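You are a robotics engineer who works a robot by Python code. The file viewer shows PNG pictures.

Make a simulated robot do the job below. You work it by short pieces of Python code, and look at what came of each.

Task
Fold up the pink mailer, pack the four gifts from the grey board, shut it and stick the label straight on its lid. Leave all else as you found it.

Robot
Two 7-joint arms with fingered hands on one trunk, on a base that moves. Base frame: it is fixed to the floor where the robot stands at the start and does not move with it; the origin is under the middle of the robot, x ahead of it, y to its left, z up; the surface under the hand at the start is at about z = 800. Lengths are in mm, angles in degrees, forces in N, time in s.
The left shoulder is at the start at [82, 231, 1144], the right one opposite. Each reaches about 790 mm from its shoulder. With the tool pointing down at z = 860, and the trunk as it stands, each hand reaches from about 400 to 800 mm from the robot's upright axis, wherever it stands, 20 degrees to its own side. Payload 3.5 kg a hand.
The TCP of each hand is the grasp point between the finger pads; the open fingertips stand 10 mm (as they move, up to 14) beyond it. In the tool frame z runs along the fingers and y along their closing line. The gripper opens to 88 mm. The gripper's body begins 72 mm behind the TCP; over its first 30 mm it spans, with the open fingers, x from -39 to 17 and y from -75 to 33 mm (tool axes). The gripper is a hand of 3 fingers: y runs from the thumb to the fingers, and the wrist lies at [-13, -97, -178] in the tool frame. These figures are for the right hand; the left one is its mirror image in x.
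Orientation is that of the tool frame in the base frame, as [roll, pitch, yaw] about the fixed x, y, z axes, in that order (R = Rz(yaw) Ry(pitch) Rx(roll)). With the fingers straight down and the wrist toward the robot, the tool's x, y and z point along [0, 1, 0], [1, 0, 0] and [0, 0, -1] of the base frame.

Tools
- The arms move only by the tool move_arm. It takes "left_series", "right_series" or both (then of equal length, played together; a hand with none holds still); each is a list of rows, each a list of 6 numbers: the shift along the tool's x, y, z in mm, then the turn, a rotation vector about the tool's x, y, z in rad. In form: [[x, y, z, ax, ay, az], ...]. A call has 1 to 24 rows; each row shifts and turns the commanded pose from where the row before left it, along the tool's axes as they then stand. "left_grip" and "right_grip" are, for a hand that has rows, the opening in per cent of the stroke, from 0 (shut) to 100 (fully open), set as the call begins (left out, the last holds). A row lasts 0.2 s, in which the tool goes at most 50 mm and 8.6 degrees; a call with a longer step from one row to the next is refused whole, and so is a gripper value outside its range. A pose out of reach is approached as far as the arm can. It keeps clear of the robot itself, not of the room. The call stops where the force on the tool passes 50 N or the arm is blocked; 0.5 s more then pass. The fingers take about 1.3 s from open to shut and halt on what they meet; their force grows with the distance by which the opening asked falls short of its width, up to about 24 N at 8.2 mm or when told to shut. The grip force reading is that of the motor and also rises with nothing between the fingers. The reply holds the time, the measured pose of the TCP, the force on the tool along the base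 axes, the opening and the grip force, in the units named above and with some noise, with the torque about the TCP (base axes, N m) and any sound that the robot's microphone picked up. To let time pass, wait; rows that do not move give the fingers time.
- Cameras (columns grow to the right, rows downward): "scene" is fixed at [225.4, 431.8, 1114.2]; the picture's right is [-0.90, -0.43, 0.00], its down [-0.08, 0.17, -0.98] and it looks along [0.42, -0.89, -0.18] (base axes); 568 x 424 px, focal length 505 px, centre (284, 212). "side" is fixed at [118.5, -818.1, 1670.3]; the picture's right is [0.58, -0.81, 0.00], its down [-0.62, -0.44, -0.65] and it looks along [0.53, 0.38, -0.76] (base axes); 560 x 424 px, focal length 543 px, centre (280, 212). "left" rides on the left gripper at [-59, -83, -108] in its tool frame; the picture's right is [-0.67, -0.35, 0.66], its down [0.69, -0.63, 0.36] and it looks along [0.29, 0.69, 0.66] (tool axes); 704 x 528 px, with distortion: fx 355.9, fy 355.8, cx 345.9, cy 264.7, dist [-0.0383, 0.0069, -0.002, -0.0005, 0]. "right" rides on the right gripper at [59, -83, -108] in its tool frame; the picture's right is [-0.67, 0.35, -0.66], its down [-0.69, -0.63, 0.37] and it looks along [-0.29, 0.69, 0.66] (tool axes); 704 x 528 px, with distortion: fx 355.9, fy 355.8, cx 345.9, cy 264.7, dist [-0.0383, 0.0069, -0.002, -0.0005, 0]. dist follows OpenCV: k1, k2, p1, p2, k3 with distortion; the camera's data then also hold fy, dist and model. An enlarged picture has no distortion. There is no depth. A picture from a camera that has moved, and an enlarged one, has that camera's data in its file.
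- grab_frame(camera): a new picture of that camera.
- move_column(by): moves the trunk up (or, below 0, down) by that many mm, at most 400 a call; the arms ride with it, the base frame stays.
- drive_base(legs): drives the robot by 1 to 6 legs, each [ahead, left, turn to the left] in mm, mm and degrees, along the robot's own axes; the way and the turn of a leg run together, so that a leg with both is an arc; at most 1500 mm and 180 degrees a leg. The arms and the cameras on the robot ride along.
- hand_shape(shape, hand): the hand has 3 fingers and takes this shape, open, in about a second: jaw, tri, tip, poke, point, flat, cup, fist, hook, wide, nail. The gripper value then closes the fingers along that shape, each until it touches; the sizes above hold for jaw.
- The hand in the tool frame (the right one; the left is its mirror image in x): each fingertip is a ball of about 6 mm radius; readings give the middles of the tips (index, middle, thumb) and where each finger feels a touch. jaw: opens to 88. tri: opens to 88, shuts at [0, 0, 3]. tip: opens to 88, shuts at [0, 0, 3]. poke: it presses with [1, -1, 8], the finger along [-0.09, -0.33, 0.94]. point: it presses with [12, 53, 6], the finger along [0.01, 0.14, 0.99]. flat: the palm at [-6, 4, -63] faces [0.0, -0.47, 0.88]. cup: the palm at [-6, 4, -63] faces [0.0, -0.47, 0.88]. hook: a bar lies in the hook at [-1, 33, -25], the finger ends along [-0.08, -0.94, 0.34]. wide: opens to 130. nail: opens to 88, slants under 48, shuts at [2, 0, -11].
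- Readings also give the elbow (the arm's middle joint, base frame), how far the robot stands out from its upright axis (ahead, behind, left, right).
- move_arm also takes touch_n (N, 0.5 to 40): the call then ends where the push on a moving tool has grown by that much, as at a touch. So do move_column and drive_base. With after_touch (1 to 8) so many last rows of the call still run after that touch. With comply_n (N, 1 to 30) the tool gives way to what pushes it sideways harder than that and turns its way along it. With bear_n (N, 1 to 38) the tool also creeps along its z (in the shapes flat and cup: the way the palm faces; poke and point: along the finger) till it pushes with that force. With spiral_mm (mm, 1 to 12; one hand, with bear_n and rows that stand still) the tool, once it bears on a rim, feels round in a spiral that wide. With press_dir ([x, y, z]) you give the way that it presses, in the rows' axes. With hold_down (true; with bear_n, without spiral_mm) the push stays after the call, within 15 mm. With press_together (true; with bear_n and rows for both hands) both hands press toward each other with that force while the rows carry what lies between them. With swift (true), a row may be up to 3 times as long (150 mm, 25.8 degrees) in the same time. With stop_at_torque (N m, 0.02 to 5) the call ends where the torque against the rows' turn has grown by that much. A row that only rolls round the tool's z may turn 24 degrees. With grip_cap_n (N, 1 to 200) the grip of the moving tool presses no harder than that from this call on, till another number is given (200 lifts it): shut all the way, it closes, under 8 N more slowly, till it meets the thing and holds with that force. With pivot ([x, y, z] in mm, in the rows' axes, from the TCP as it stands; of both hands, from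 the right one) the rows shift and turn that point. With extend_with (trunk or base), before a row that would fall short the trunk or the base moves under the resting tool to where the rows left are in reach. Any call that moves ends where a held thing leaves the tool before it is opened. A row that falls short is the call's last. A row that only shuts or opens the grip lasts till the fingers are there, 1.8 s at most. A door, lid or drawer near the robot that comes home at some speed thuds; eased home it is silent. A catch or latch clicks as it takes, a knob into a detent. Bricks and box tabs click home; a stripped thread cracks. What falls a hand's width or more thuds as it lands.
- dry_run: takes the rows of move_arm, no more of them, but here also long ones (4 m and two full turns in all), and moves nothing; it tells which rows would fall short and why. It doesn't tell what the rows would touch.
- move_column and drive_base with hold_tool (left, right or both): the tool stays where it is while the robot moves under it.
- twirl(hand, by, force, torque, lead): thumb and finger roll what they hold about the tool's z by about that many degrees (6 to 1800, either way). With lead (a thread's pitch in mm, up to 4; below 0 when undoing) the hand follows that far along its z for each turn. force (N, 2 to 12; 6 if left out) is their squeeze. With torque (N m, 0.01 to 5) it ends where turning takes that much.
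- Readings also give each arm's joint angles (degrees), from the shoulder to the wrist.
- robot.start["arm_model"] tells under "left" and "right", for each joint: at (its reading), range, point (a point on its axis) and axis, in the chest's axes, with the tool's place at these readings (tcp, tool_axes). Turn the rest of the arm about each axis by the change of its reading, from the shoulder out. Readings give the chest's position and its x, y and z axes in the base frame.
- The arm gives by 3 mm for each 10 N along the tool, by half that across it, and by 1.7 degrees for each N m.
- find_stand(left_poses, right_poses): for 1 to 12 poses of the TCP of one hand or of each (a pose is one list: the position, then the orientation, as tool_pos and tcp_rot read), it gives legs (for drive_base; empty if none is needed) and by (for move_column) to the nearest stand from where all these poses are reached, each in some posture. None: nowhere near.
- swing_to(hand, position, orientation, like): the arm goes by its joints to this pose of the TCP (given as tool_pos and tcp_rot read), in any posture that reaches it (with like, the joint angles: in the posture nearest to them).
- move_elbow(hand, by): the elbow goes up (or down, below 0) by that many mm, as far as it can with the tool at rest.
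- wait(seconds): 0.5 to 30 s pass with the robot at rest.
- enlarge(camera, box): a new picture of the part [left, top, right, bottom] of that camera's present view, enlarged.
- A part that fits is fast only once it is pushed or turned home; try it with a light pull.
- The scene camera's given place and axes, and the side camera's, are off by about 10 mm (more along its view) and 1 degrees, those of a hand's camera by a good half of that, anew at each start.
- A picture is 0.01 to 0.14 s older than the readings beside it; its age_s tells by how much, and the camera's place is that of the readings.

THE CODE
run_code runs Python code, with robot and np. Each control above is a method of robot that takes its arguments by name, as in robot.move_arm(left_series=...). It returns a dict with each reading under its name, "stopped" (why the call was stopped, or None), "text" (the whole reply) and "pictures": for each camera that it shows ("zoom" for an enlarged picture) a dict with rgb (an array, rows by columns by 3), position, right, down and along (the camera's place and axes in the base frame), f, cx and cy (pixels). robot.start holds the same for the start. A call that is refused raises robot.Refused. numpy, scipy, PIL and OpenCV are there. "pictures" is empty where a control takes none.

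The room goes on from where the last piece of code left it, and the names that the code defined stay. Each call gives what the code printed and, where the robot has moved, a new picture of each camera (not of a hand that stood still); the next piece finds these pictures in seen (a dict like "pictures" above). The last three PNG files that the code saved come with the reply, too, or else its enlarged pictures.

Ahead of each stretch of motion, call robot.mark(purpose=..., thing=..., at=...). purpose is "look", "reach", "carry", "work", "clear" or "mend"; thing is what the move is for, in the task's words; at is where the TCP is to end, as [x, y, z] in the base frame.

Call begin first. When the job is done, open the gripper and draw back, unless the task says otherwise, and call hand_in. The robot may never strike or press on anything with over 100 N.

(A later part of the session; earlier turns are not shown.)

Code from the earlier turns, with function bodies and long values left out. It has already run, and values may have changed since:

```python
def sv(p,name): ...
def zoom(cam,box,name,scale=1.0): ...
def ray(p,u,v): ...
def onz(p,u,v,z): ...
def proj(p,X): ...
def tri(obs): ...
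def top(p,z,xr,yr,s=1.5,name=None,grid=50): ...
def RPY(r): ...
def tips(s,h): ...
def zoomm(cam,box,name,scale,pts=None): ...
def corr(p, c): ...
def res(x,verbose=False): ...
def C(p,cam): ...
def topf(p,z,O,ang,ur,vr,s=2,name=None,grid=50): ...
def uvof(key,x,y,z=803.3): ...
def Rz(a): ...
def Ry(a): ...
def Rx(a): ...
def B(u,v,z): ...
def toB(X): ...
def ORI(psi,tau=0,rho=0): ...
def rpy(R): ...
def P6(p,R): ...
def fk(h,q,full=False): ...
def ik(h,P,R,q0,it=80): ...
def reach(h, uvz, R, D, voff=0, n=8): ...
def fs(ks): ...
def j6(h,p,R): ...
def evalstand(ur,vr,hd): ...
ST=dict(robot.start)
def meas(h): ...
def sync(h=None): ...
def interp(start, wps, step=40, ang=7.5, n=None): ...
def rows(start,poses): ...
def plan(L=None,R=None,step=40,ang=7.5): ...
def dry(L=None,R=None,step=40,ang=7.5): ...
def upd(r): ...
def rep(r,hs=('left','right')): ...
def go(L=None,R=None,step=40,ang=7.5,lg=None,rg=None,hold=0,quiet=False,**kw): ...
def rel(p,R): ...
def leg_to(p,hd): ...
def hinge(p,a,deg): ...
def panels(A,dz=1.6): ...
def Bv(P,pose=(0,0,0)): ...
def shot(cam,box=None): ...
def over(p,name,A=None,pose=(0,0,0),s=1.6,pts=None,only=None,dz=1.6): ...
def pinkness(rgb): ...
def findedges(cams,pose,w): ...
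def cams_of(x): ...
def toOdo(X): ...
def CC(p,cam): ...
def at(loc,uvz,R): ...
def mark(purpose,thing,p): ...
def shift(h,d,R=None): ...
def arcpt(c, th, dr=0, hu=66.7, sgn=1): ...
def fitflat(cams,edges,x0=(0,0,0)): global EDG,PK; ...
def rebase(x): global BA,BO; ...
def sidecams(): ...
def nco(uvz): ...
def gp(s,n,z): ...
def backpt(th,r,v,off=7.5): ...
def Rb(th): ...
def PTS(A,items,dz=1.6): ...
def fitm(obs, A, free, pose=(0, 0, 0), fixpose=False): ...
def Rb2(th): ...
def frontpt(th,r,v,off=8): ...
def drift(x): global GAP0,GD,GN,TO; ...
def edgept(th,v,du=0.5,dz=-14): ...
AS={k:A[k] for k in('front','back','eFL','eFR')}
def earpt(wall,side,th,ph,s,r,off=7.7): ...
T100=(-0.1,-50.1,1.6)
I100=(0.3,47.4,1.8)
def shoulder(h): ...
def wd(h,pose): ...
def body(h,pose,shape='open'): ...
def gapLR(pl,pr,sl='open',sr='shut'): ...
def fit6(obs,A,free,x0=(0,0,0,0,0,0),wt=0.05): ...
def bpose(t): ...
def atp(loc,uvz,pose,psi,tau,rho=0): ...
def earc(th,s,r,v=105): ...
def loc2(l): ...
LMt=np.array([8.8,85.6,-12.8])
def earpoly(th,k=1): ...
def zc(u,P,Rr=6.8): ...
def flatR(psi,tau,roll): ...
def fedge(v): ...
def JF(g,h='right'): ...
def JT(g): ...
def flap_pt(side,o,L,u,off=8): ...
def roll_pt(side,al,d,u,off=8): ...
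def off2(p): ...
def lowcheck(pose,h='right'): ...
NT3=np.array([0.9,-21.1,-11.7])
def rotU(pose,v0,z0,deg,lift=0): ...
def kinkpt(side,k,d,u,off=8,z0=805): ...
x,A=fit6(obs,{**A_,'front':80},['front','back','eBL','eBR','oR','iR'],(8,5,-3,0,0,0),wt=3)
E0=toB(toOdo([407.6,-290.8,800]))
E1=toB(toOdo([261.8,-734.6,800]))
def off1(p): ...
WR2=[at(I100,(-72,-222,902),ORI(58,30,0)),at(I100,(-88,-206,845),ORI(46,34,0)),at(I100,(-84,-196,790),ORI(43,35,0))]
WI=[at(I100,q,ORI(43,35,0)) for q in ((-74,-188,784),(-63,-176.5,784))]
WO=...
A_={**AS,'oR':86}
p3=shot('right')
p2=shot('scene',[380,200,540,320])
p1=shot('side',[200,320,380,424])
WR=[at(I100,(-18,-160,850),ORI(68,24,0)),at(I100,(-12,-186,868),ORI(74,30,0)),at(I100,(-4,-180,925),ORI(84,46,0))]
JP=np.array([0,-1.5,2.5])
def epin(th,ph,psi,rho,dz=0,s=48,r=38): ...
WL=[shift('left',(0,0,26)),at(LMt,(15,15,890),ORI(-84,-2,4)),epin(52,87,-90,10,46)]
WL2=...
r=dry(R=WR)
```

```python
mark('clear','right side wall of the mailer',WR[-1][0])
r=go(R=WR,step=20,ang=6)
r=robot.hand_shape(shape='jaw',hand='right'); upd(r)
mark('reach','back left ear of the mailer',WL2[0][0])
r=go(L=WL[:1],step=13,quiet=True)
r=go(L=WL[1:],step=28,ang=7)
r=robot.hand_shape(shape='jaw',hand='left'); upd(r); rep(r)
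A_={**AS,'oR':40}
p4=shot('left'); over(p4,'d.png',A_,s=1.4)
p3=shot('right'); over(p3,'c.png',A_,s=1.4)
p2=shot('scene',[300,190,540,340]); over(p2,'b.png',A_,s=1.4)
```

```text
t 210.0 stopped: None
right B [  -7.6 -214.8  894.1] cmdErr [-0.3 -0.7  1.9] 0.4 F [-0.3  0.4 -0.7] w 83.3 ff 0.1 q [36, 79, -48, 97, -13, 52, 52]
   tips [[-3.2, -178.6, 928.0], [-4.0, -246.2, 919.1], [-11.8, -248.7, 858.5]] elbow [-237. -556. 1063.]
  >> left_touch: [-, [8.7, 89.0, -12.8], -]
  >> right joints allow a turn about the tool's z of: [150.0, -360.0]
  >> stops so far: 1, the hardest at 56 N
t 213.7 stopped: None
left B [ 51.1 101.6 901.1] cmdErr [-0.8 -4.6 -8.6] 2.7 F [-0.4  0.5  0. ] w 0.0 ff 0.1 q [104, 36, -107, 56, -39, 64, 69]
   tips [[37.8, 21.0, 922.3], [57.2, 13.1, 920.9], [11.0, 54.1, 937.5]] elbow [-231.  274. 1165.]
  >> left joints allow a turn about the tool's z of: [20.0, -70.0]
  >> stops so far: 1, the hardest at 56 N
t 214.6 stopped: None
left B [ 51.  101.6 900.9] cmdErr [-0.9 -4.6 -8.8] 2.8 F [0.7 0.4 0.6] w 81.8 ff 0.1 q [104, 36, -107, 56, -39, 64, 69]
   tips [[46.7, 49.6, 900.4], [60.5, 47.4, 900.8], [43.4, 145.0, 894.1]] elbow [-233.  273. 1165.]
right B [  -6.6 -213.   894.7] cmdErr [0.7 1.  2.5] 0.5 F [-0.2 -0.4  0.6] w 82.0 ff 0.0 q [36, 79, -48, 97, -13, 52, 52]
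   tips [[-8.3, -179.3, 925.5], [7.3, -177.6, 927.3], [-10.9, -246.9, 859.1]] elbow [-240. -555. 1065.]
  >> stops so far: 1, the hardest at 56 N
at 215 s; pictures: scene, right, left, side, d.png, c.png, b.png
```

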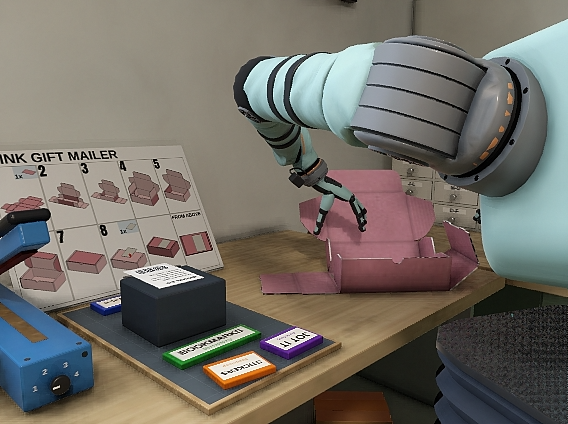

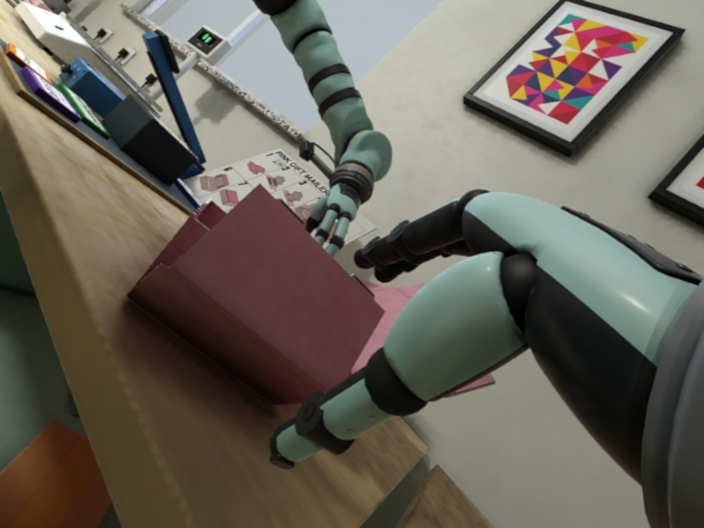

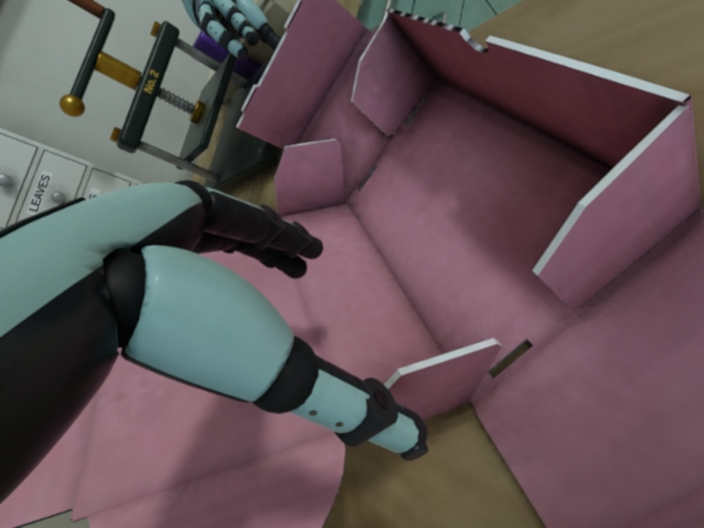

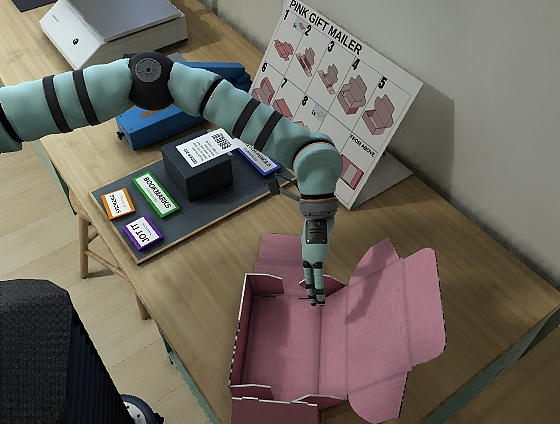

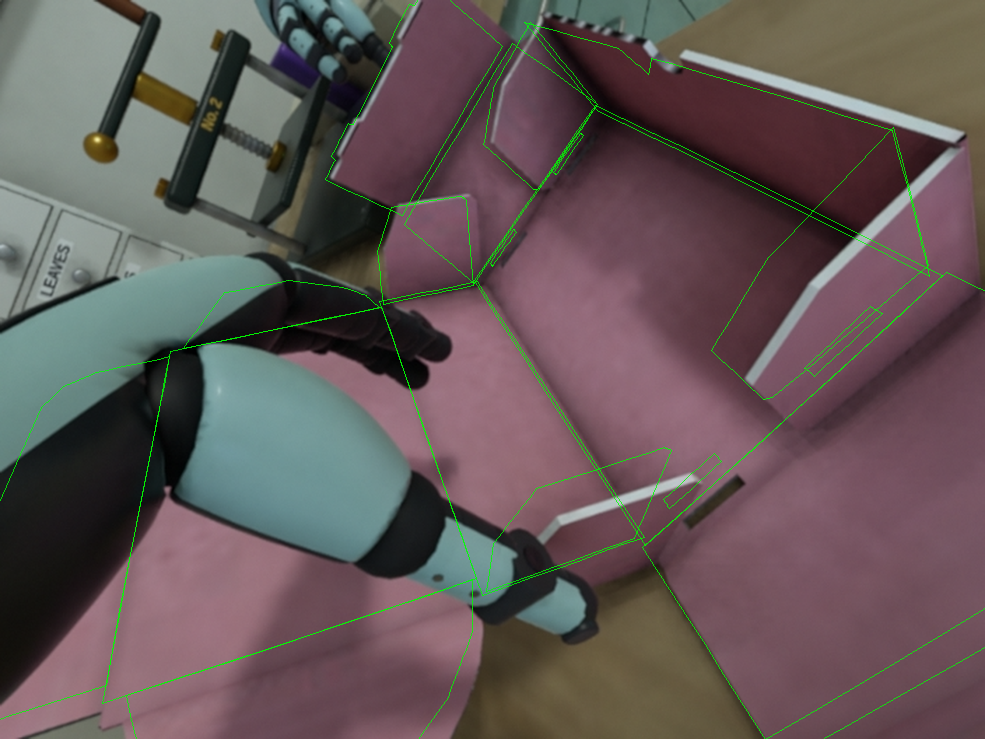

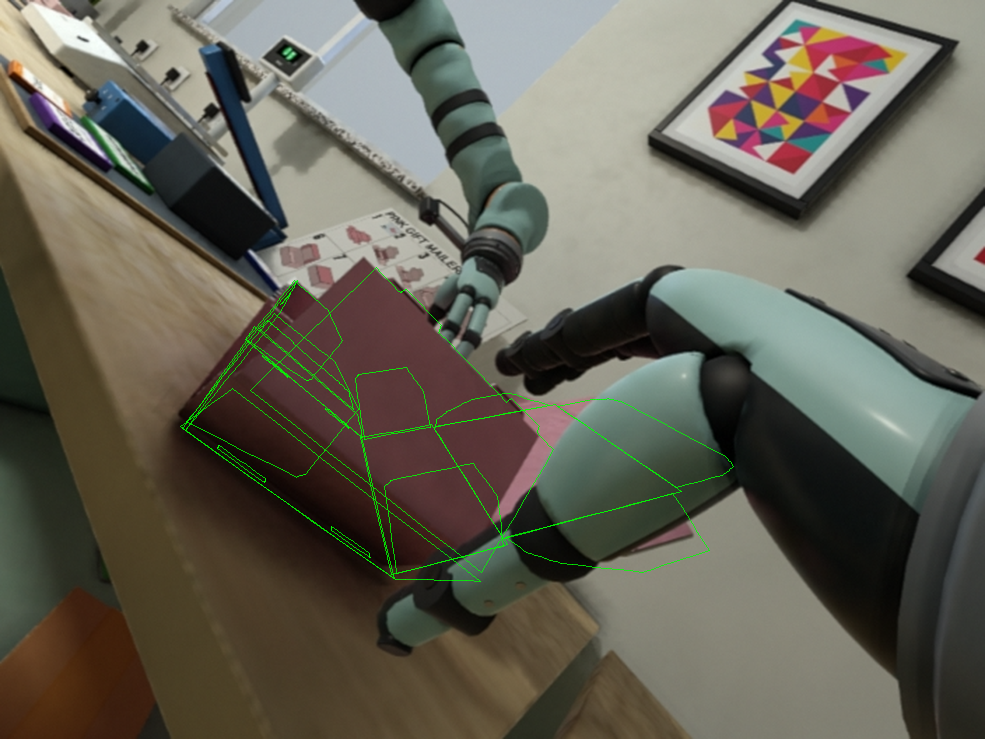

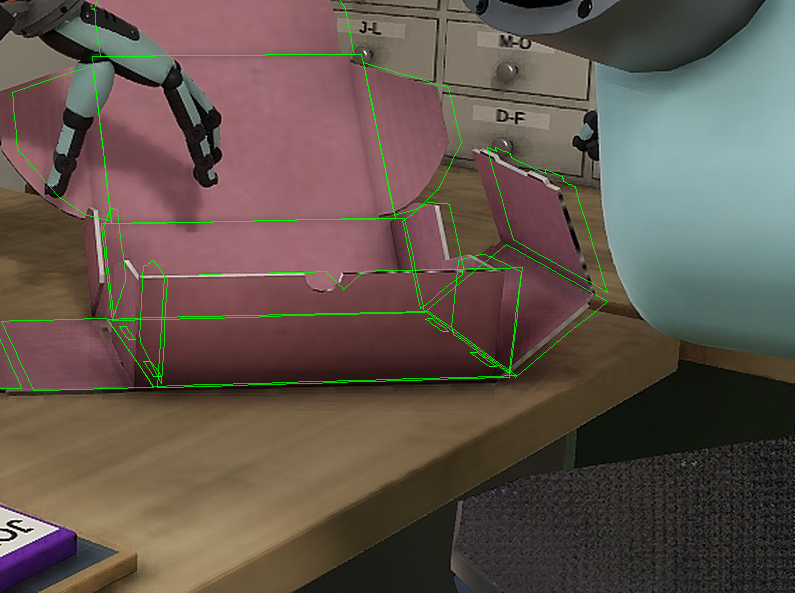

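```python
obs=[(p4,1.4,[(('floor',35.35,101.55),(715,501)),(('floor',66.7,108),(660,565)),(('front',-135.3,105,0),(963,138)),(('front',-135.3,11.2,0),(684,55)),(('front',-135.3,-105,0),(545,15)),(('eFL',-117.5,167,0),(751,382)),(('eFL',-131,141.5,0),(815,287)),(('eBL',117.5,167,0),(694,478)),(('eBL',131,141.5,0),(560,520)),(('iR',60.7,-250.5,0),(333,177)),(('eBR',117.5,-167,0),(399,205))]),
(p2,1.4,[(('front',-135.3,105,0),(139,278)),(('front',-135.3,-105,0),(500,270)),(('iR',60.7,-250.5,0),(475,151)),(('iR',-60.7,-250.5,0),(558,186)),(('oR',-68,-177.3,0),(592,302)),(('eBL',117.5,167,0),(94,210)),(('lid',265,-98),(350,60))]),
(p3,1.4,[(('iR',-60.7,-250.5,0),(366,259)),(('iR',60.7,-250.5,0),(538,432)),(('floor',-66.7,-108,0),(181,415))])]
x,A=fit6(obs,A_,['front','back','eFL','eBL','eBR','oR','iR'],(0,10,0,0,0,0),wt=3)
p1=shot('side',[180,230,436,424]); over(p1,'a.png',A,pose=x[:3],s=1.4); over(p4,'d.png',A,pose=x[:3],s=1.4)
```

```text
pose [-4.05, 12.61, -0.73, -0.09, 0.12, -0.05] {'front': 85.6, 'back': 52.7, 'eFL': 91.0, 'eBL': 86.0, 'eBR': 80.6, 'oR': 40.2, 'iR': 42.4} res [1.2, 3.2, 0.4, 0.8, 2.6, 0.4, 1.0, 36.1, 18.6, 1.7, 0.5, 1.2, 2.2, 1.6, 1.2, 2.3, 1.7, 4.4, 1.7, 1.0, 1.6]
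at 215 s; pictures: a.png, d.png
```

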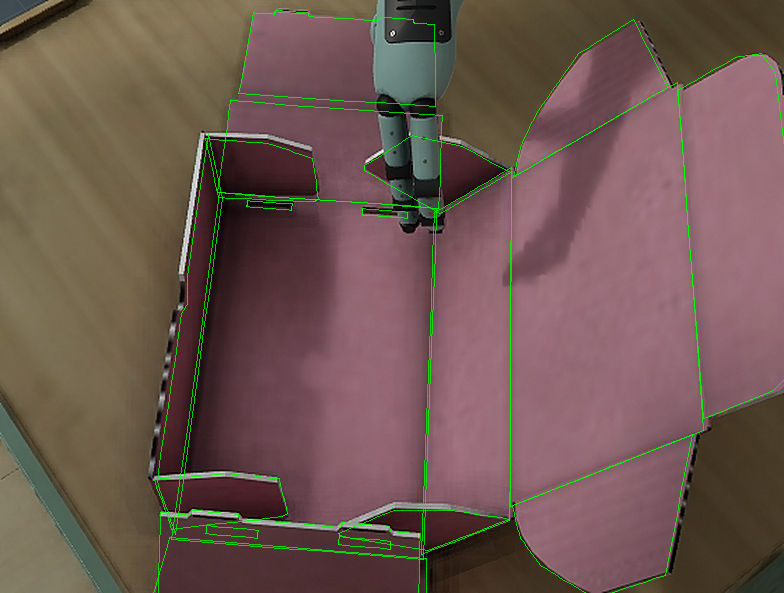

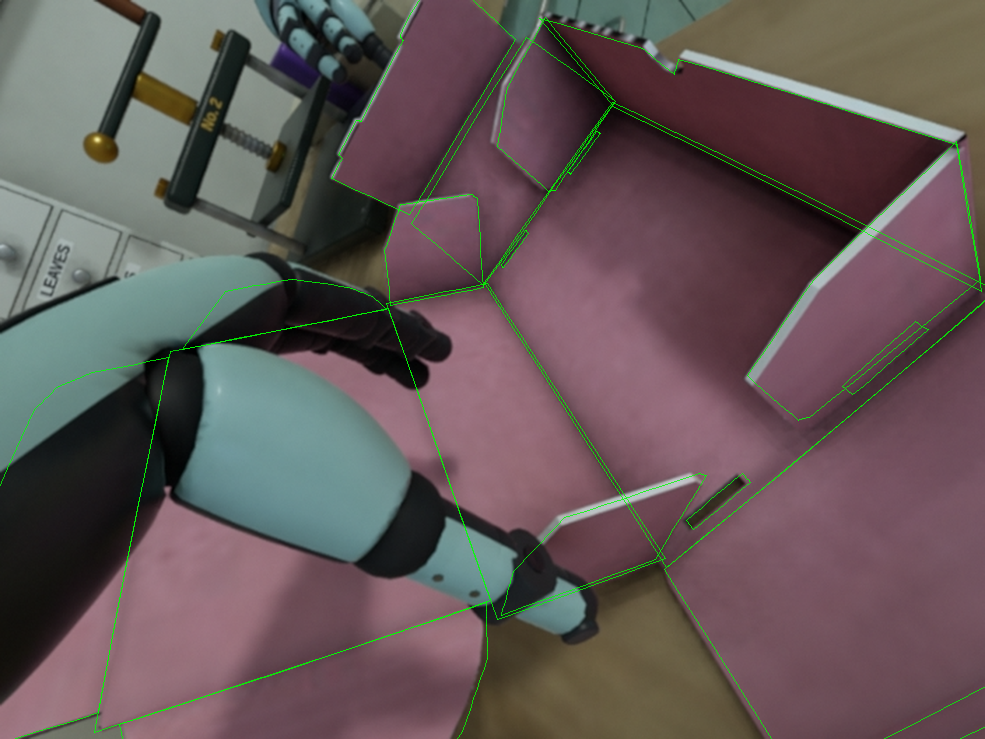

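```python
rebase(x[:3]); AS.update(front=85.5,back=52.5,eFL=91,eBL=86,eBR=80.6,oR=40,sR=28,iR=42.4)
E0=toB(toOdo([407.6,-290.8,800])); E1=toB(toOdo([261.8,-734.6,800]))
sync('left'); sync('right')
JP=np.array([0,-1.5,2.5])
Pg=epin(52.5,86,-91,10)
W=[epin(52.5,86,-91,10,30),Pg]
print(round(wd('left',Pg)))
mark('reach','back left ear of the mailer',Pg[0])
r=go(L=W,lg=40,step=12,hold=1)
r=go(L=[Pg],lg=0); print(ST['left_fingertips'])
p4=shot('left'); over(p4,'d.png',AS,s=1.4)
```

```text
559
t 216.4 stopped: None
left B [ 54.7 108.4 862.6] cmdErr [ 3.3  1.4 -1. ] 0.3 F [-0.3 -0.5  1.1] w 33.1 ff 0.2 q [97, 36, -104, 51, -39, 66, 61]
   tips [[49.0, 86.8, 860.4], [63.5, 85.2, 863.4], [55.8, 131.5, 858.1]] elbow [-231.  265. 1130.]
  >> left joints allow a turn about the tool's z of: [20.0, -200.0]
  >> stops so far: 1, the hardest at 56 N
t 218.4 stopped: None
left B [ 54.7 108.5 862.5] cmdErr [ 3.3  1.5 -1.1] 0.3 F [ 0.2 -0.   0.2] w 0.3 ff 23.8 q [97, 36, -104, 51, -39, 66, 61]
   tips [[49.1, 105.5, 858.6], [62.9, 102.9, 861.0], [54.5, 113.8, 860.4]] elbow [-231.  265. 1130.]
  >> left_touch: [[-4.9, -0.2, 3.1], [8.7, 0.9, 3.2], [-0.7, -3.6, 1.7]]
  >> left joints allow a turn about the tool's z of: [20.0, -200.0]
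  >> stops so far: 1, the hardest at 56 N
[[-6.2, 2.8, 3.1], [7.9, 5.3, 3.2], [-0.6, -5.4, 1.7]]
at 219 s; pictures: scene, left, side, d.png
```

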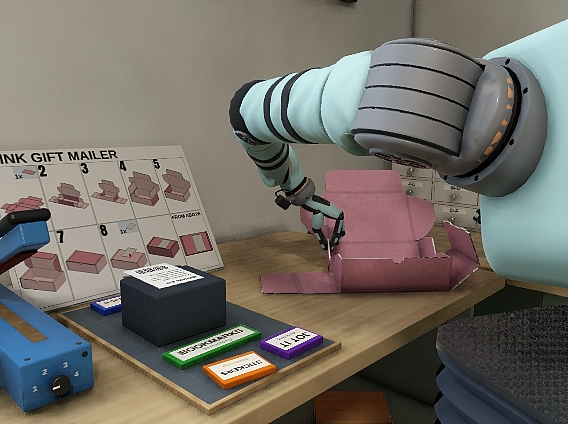

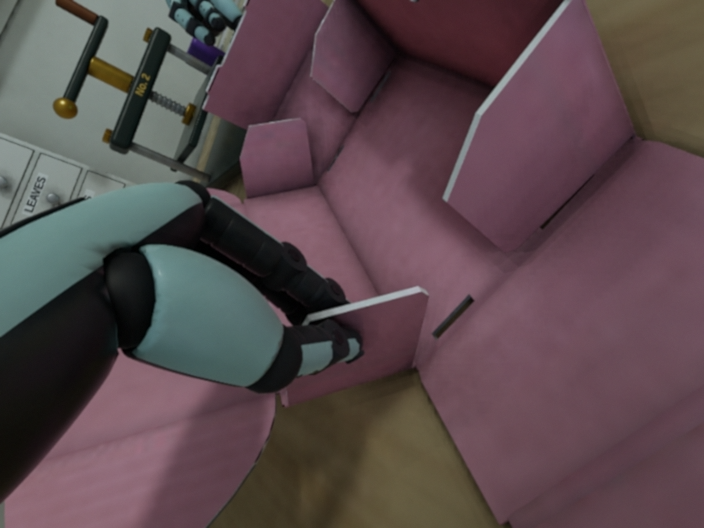

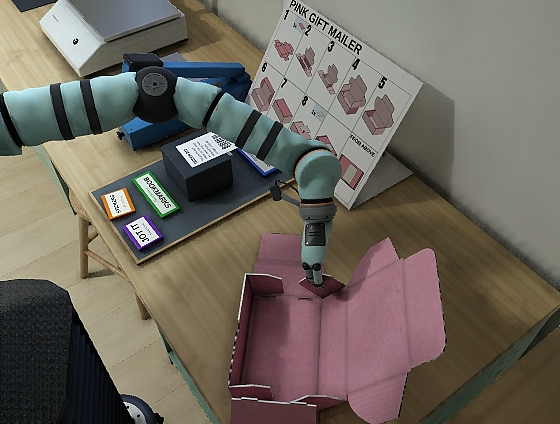

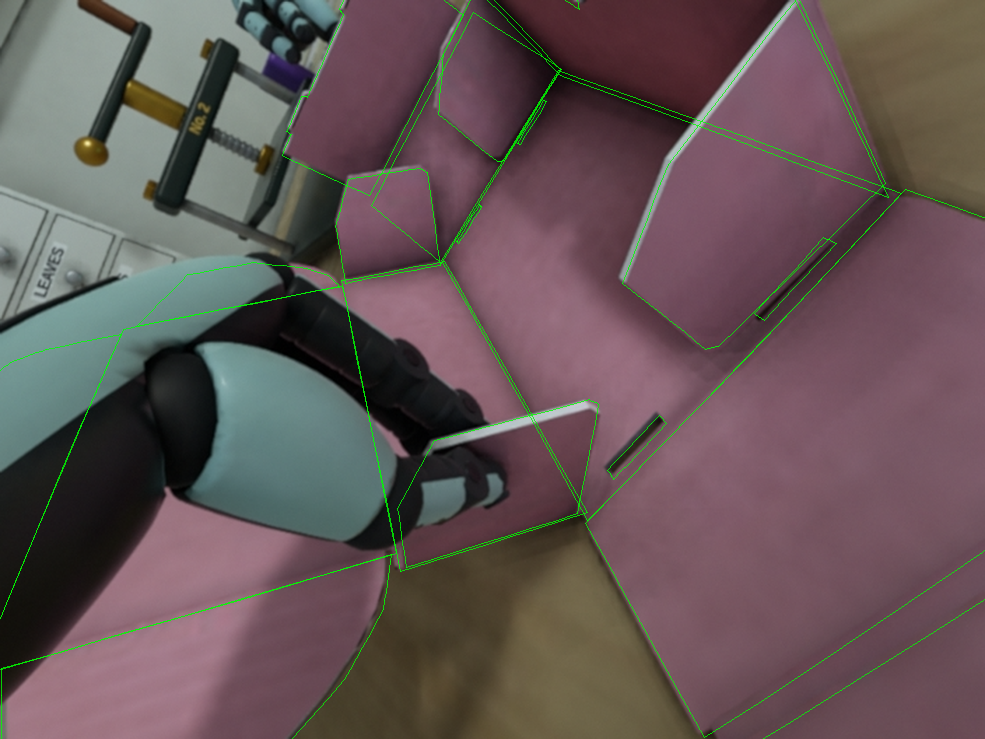

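```python
sync('left')
W=[shift('left',(0,0,-1.5)),shift('left',(0,0,-1.52))]+[epin(th,ph,-91+(ph-86),rho,-1.5,44.6,39.2) for th,ph,rho in ((57,87,12),(62,89,14),(67,92,17),(72,96,19),(77,100,21),(82,105,23),(86,110,24),(90,114,25))]
dn=W[-1][1].T@[0,0,-1]; dn0=W[0][1].T@[0,0,-1]; print(dn0,dn)
mark('work','back wall of the mailer',W[-1][0])
r=go(L=W,step=8,ang=5,hold=3,bear_n=7,press_dir=[float(a) for a in (dn+dn0)/np.linalg.norm(dn+dn0)],hold_down=True); print(ST['left_fingertips'])
A_={**AS,'back':90,'eBL':114}
p4=shot('left'); over(p4,'d.png',A_,s=1.4)
p1=shot('side',[180,230,436,424]); over(p1,'a.png',A_,s=1.4)
p2=shot('scene',[300,190,540,340]); over(p2,'b.png',A_,s=1.4)
```

```text
[-0.2 -0.1  1. ] [-0.4 -0.1  0.9]
t 221.8 stopped: None
left B [ 25.   85.9 845.2] cmdErr [-0.7  0.7  3.4] 0.6 F [ 0.3 -0.1  5.1] w 0.3 ff 24.4 q [114, 40, -130, 94, -21, -11, 110]
   tips [[23.4, 81.5, 840.6], [33.3, 86.2, 846.5], [22.7, 90.6, 843.0]] elbow [-243.  268. 1215.]
  >> left_touch: [[-5.7, 0.7, 3.0], [8.2, 1.2, 2.5], [-1.2, -3.8, 1.8]]
  >> left joints allow a turn about the tool's z of: [180.0, -160.0]
  >> stops so far: 1, the hardest at 56 N
[[-5.1, 2.9, 2.9], [7.3, 3.6, 2.3], [-0.6, -5.4, 1.7]]
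at 222 s; pictures: scene, left, side, d.png, a.png, b.png
```

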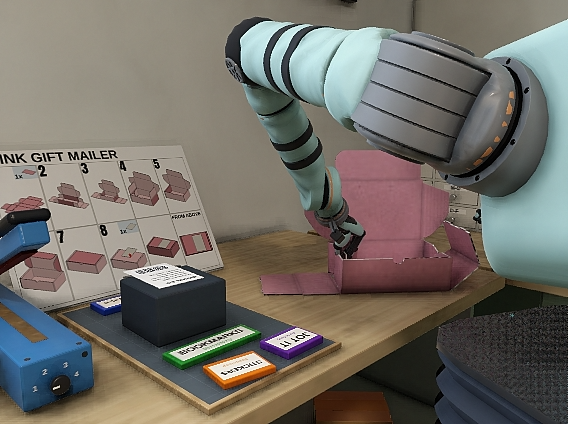

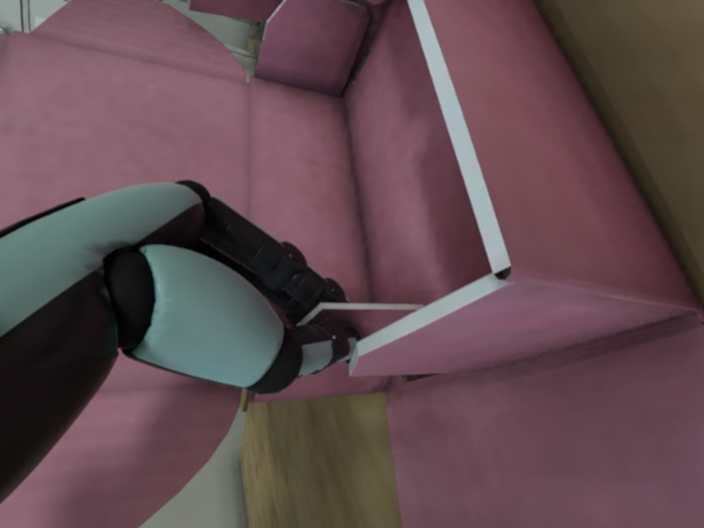

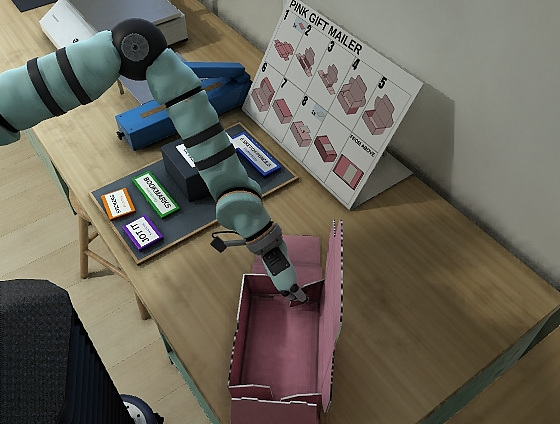

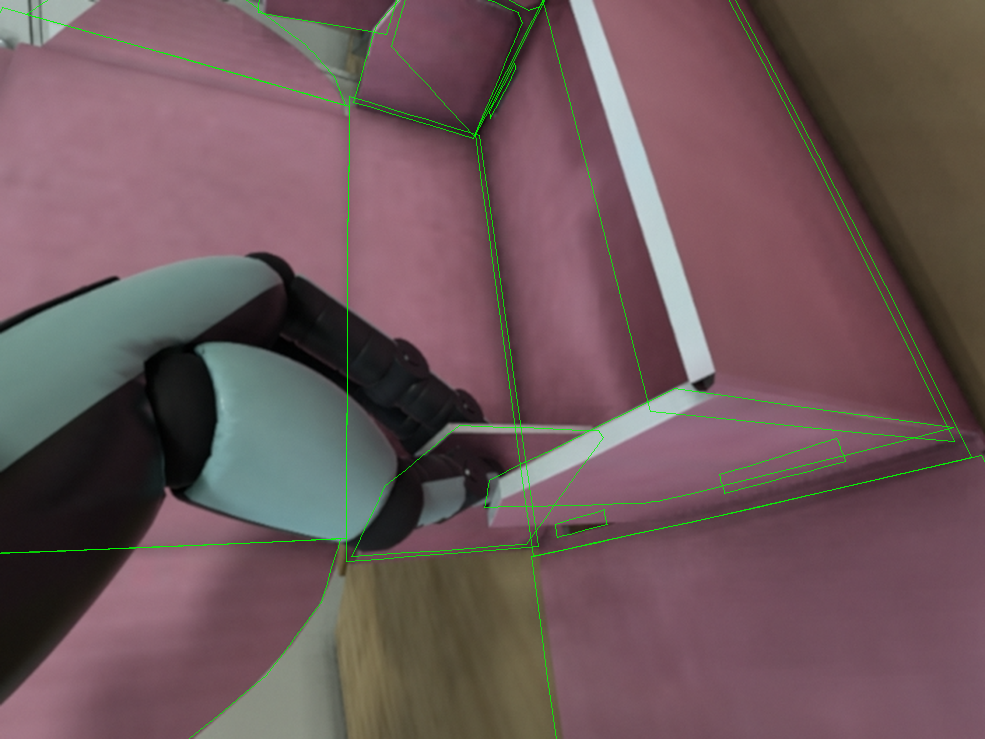

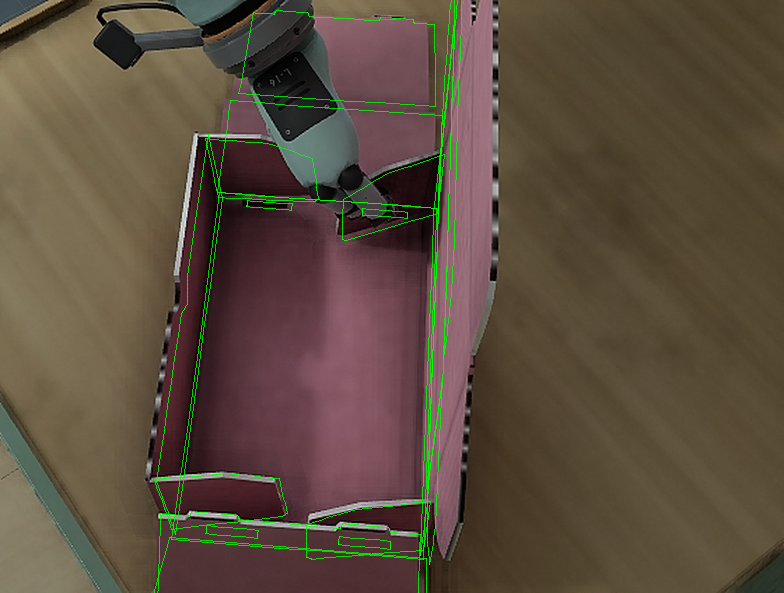

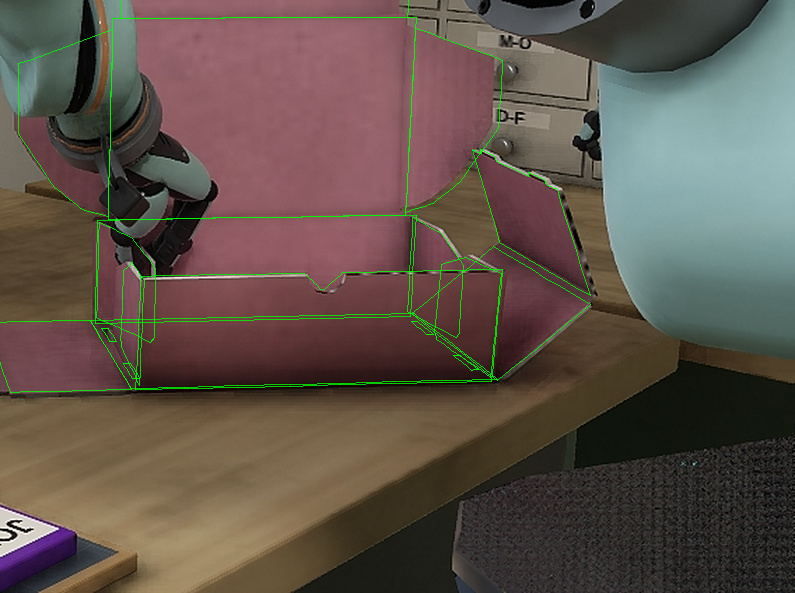

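```python
P=shift('left',(-1,0,-2.5)); dn=P[1].T@[0,0,-1]
r=go(L=[P],hold=5,bear_n=10.5,press_dir=[float(a) for a in dn],hold_down=True)
p4=shot('left'); over(p4,'d.png',A_,s=1.4)
p1=shot('side',[180,230,436,424]); over(p1,'a.png',A_,s=1.4)
p3=shot('right'); over(p3,'c.png',A_,s=1.4)
```

```text
t 223.3 stopped: None
left B [ 23.4  84.3 841.4] cmdErr [-0.5 -1.5 -1.3] 0.1 F [-3.  -1.5  8.9] w 0.3 ff 24.1 q [113, 40, -130, 94, -21, -11, 110]
   tips [[21.3, 79.4, 836.0], [31.7, 84.7, 842.7], [20.9, 89.6, 837.8]] elbow [-245.  269. 1212.]
  >> left_touch: [[-5.7, -0.8, 3.8], [7.4, 0.1, 2.4], [-1.5, -1.8, 2.3]]
  >> left joints allow a turn about the tool's z of: [190.0, -160.0]
  >> stops so far: 1, the hardest at 56 N
at 223 s; pictures: scene, left, side, d.png, a.png, c.png
```

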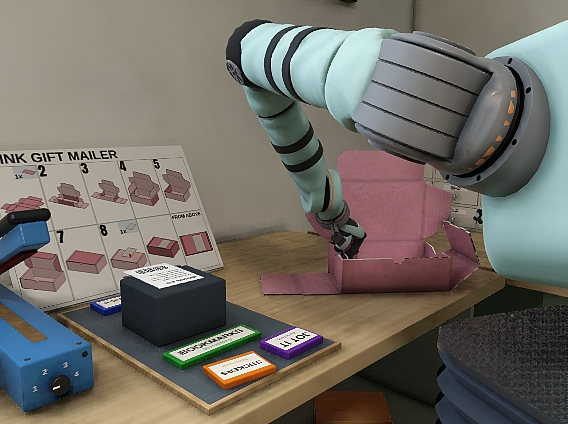

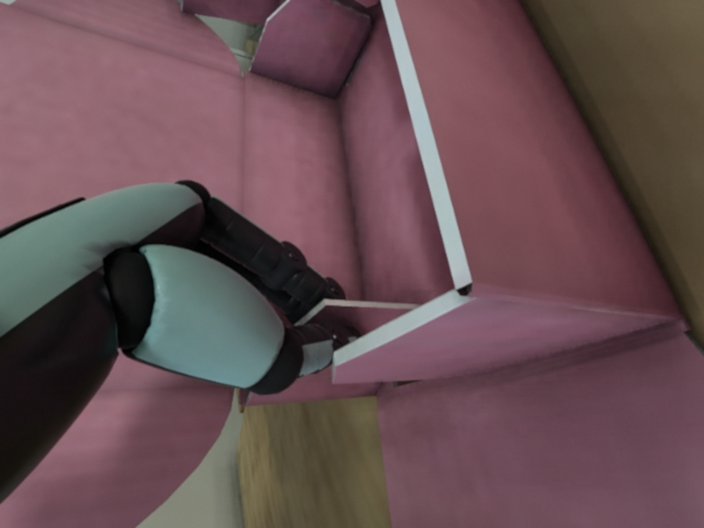

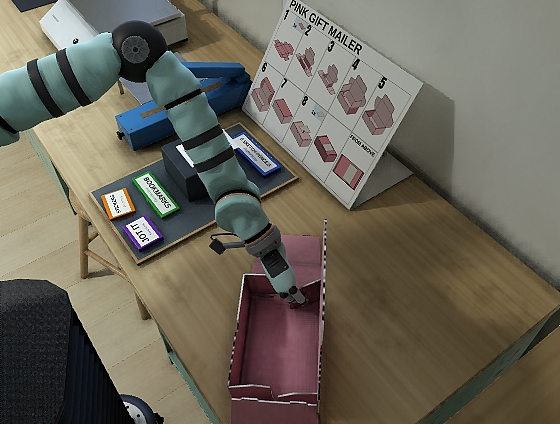

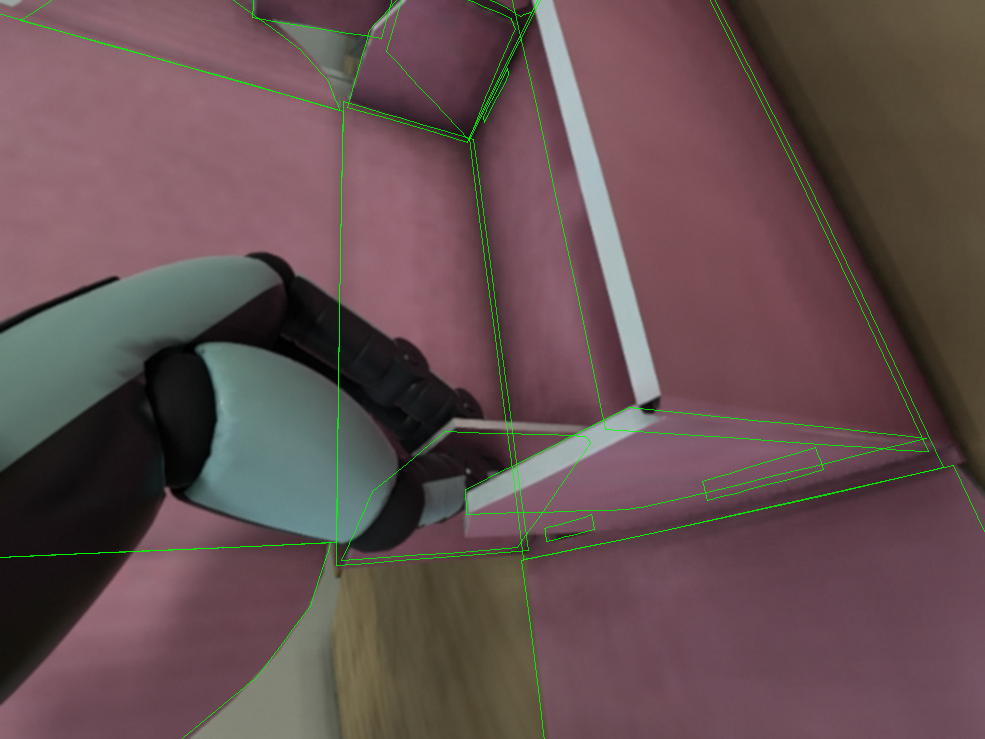

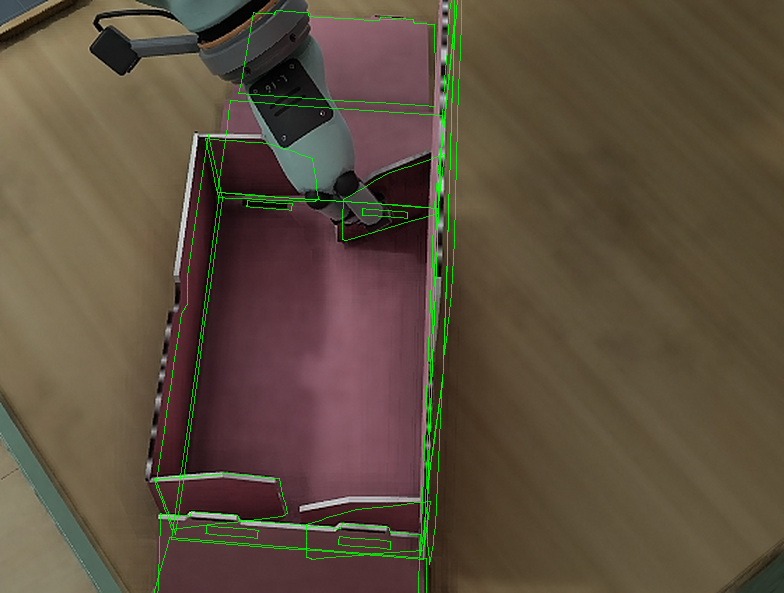

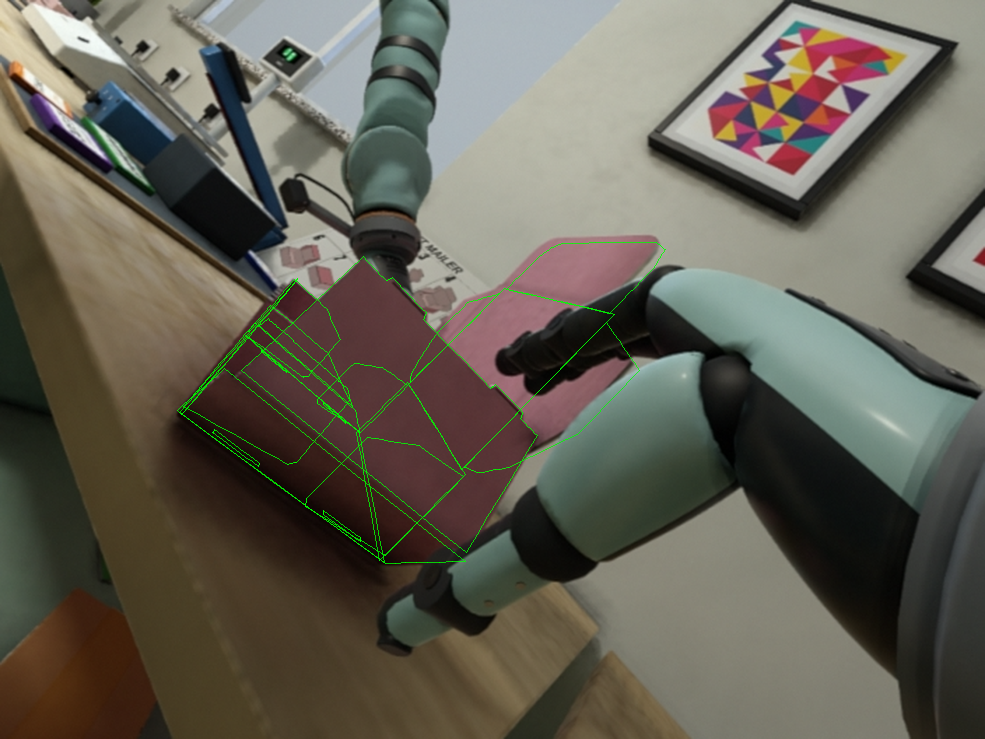

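```python
obs=[(p1,1.4,[(('front',-135.3,105,0),(196,134)),(('front',-135.3,-105,0),(149,480)),(('eFR',-117.5,-167,0),(279,479)),(('eBR',117.5,-167,0),(300,510)),(('eBR',131,-141.5,0),(351,498)),(('iR',-60.7,-250.5,0),(159,516)),(('iR',60.7,-250.5,0),(419,536)),(('iL',60.7,250.5),(429,22)),(('oL',68,177.3),(436,114)),(('tuck',328,-70,0),(440,272))]),
(p4,1.4,[(('front',-135.3,105,0),(648,402)),(('floor',-66.7,108),(960,458)),(('floor',66.7,108),(528,560))]),
(p3,1.4,[(('iR',-60.7,-250.5,0),(366,259)),(('iR',60.7,-250.5,0),(538,435)),(('floor',-66.7,-108,0),(180,413)),(('lid',265,-98),(609,313))])]
x,A=fit6(obs,{**A_,'back':91},['front','back','eFR','eBR','oR','iR'],(-2,0,1,0,0,0),wt=3)
over(p1,'a.png',A,pose=x[:3],s=1.4)
```

```text
pose [-2.0, 0.19, 0.51, 0.23, 0.35, 0.06] {'front': 84.0, 'back': 91.6, 'eFR': 100.4, 'eBR': 89.9, 'oR': 40.6, 'iR': 41.9} res [1.1, 1.2, 2.1, 1.1, 1.9, 0.5, 0.6, 0.4, 0.6, 13.5, 0.5, 0.4, 0.5, 1.6, 0.3, 2.7, 2.7]
at 223 s; pictures: a.png
```

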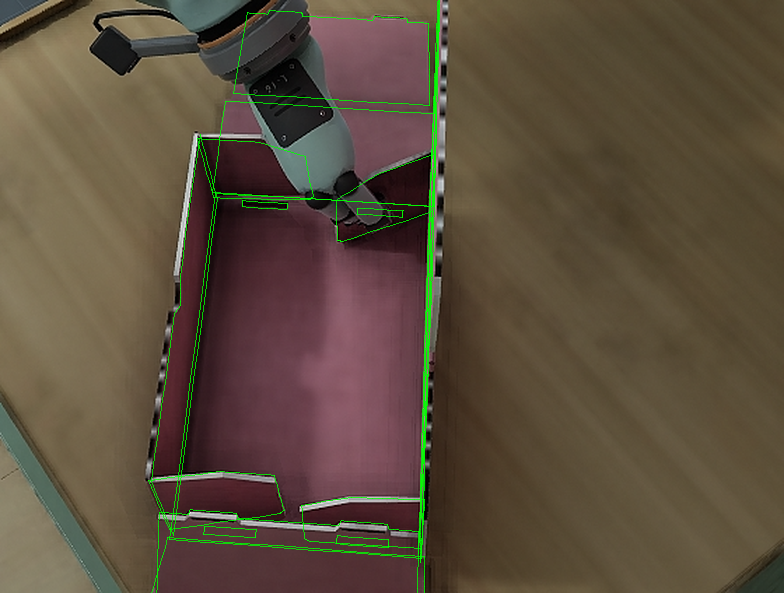

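```python
rebase(x[:3]); AS.update(front=84,back=91.5,eFR=100,eBR=90,eBL=114,oR=40.6,iR=42)
sync('right')
def RO(t): return ORI(90,t,-6)
W1=[at(JT(100),(-2,-205,843),RO(52)),at(JT(100),(-2,-178,838),RO(54))]
W2=[at(JT(100),(-2,-158,837),RO(54)),at(JT(100),flap_pt(-1,56,50,-2),RO(53)),at(JT(100),flap_pt(-1,68,50,-2),RO(51))]
W3=[at(JT(62),flap_pt(-1,80,52,-2),RO(46)),at(JT(62),(-2,-118,851),RO(40)),at(JT(62),(-2,-116.5,849),RO(33))]
for w,g in [(w,100) for w in W1+W2]+[(w,62) for w in W3]: print(toB(w[0]+w[1]@JT(g)).round(0),toB(w[0]+w[1]@JF(g)).round(0),lowcheck(w)[:3],round(wd('right',w)))
r=dry(R=W1+W2+W3)
mark('work','right side wall of the mailer',W3[-1][0])
r=go(R=W1+W2,step=14,ang=5); rep(r,['left'])
A_={**AS,'oR':68}
p3=shot('right'); over(p3,'c.png',A_,s=1.4)
p2=shot('scene',[380,200,540,320]); over(p2,'b.png',A_,s=1.4)
```

```text
[  -2. -205.  843.] [   0. -143.  921.] [(52, -41), (67, 52), (79, 1)] 447
[  -2. -178.  838.] [   0. -119.  918.] [(43, -61), (55, 33), (70, -17)] 450
[  -2. -158.  837.] [  0. -99. 917.] [(42, -76), (54, 18), (69, -32)] 449
[  -2. -143.  839.] [  0. -82. 918.] [(46, -89), (59, 5), (73, -45)] 447
[  -2. -134.  845.] [  0. -71. 922.] [(56, -96), (72, -2), (83, -54)] 442
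[  -2. -125.  852.] [  0. -78. 899.] [(59, -97), (81, -6), (86, -57)] 438
[  -2. -118.  851.] [  0. -67. 893.] [(70, -106), (98, -19), (96, -69)] 432
[  -2. -117.  849.] [  0. -60. 885.] [(80, -112), (115, -30), (106, -79)] 428
every row is in reach
right fingertips at the last pose, as now bent (base frame): [[421.0, -595.0, 889.0], [430.0, -605.0, 892.0], [352.0, -640.0, 839.0]]
t 226.0 stopped: None
right B [  -3.5 -104.9  883. ] cmdErr [-1.3 -0.7 -2.2] 0.3 F [ 0.6 -0.3 -0.1] w 86.8 ff 0.0 q [43, 62, -52, 97, -14, 38, 52]
   tips [[-8.1, -73.0, 917.4], [6.5, -72.2, 919.6], [-3.2, -136.5, 841.6]] elbow [-189. -514. 1001.]
  >> left_touch: [[-5.4, 1.3, 3.9], [8.9, 0.7, 1.8], [-0.4, -2.3, 2.5]]
  >> right_touch: [[5.3, 32.0, -17.8], -, [0.0, -47.1, 3.1]]
  >> right joints allow a turn about the tool's z of: [150.0, -230.0]
  >> stops so far: 1, the hardest at 56 N
t 226.0 stopped: None
left B [ 25.8  84.2 839.8] cmdErr [-0.3  0.3 -1.6] 0.0 F [-2.  -1.6 10.3] w 0.3 ff 23.6 q [113, 40, -130, 94, -21, -11, 110]
   tips [[25.1, 80.8, 833.8], [35.3, 84.3, 842.7], [23.7, 88.4, 837.4]] elbow [-241.  271. 1212.]
  >> left_touch: [[-5.4, 1.3, 3.9], [8.9, 0.7, 1.8], [-0.4, -2.3, 2.5]]
  >> right_touch: [[5.3, 32.0, -17.8], -, [0.0, -47.1, 3.1]]
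  >> right joints allow a turn about the tool's z of: [150.0, -230.0]
  >> stops so far: 1, the hardest at 56 N
at 226 s; pictures: scene, right, side, c.png, b.png
```

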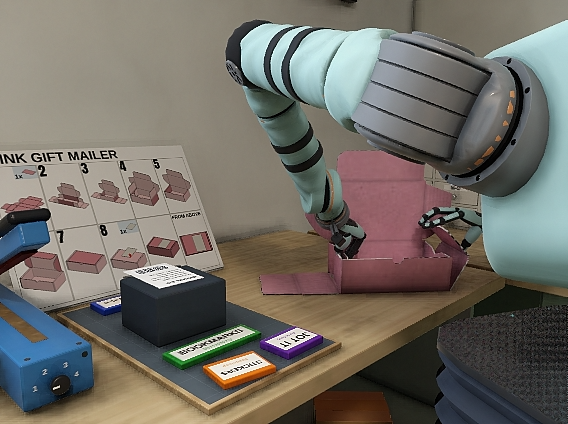

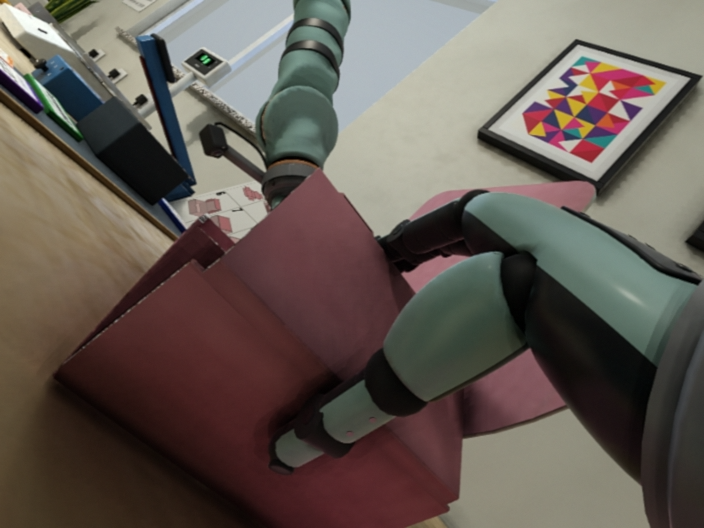

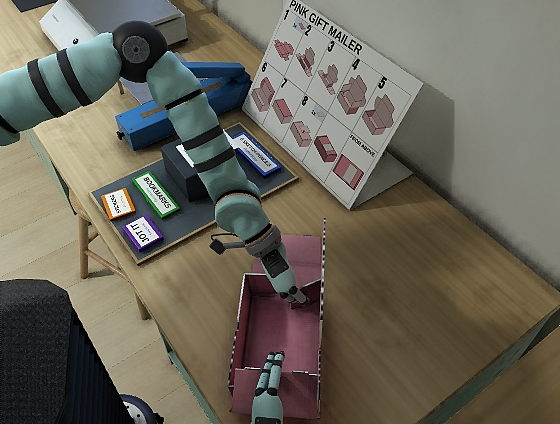

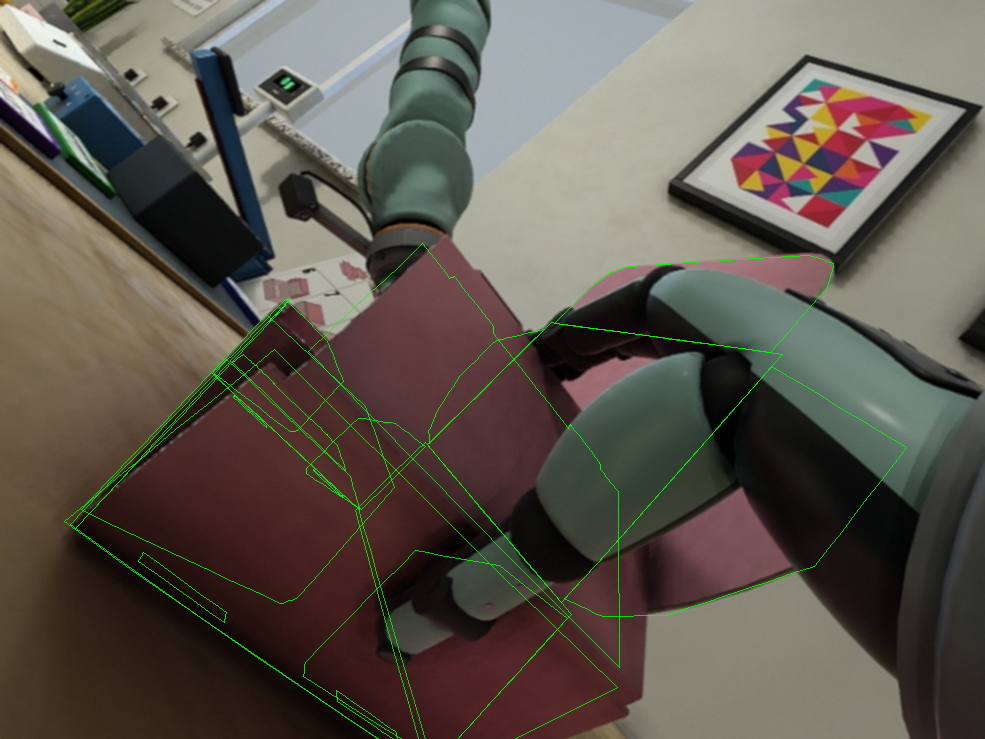

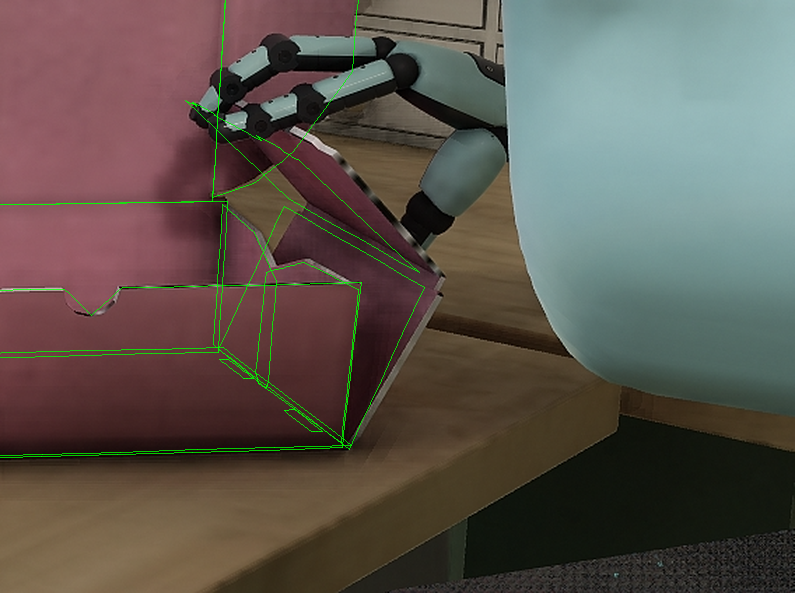

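```python
a=shot('scene',[300,170,540,340]); over(a,'a.png',s=1.6)
b=shot('side',[180,230,436,424]); over(b,'b.png',s=1.6)
c=shot('right'); over(c,'c.png',s=1.3)
print([ (toB(p).round(1)) for p,R in W3])
print(toB(tips(ST,'right')))
```

```text
[array([  -2.2, -103. ,  877.1]), array([ -2.2, -93.5, 874.2]), array([ -2.2, -89.4, 869. ])]
[[  -8.1  -73.   917.4]
 [   6.5  -72.2  919.6]
 [  -3.2 -136.5  841.6]]
at 226 s; pictures: a.png, b.png, c.png
```

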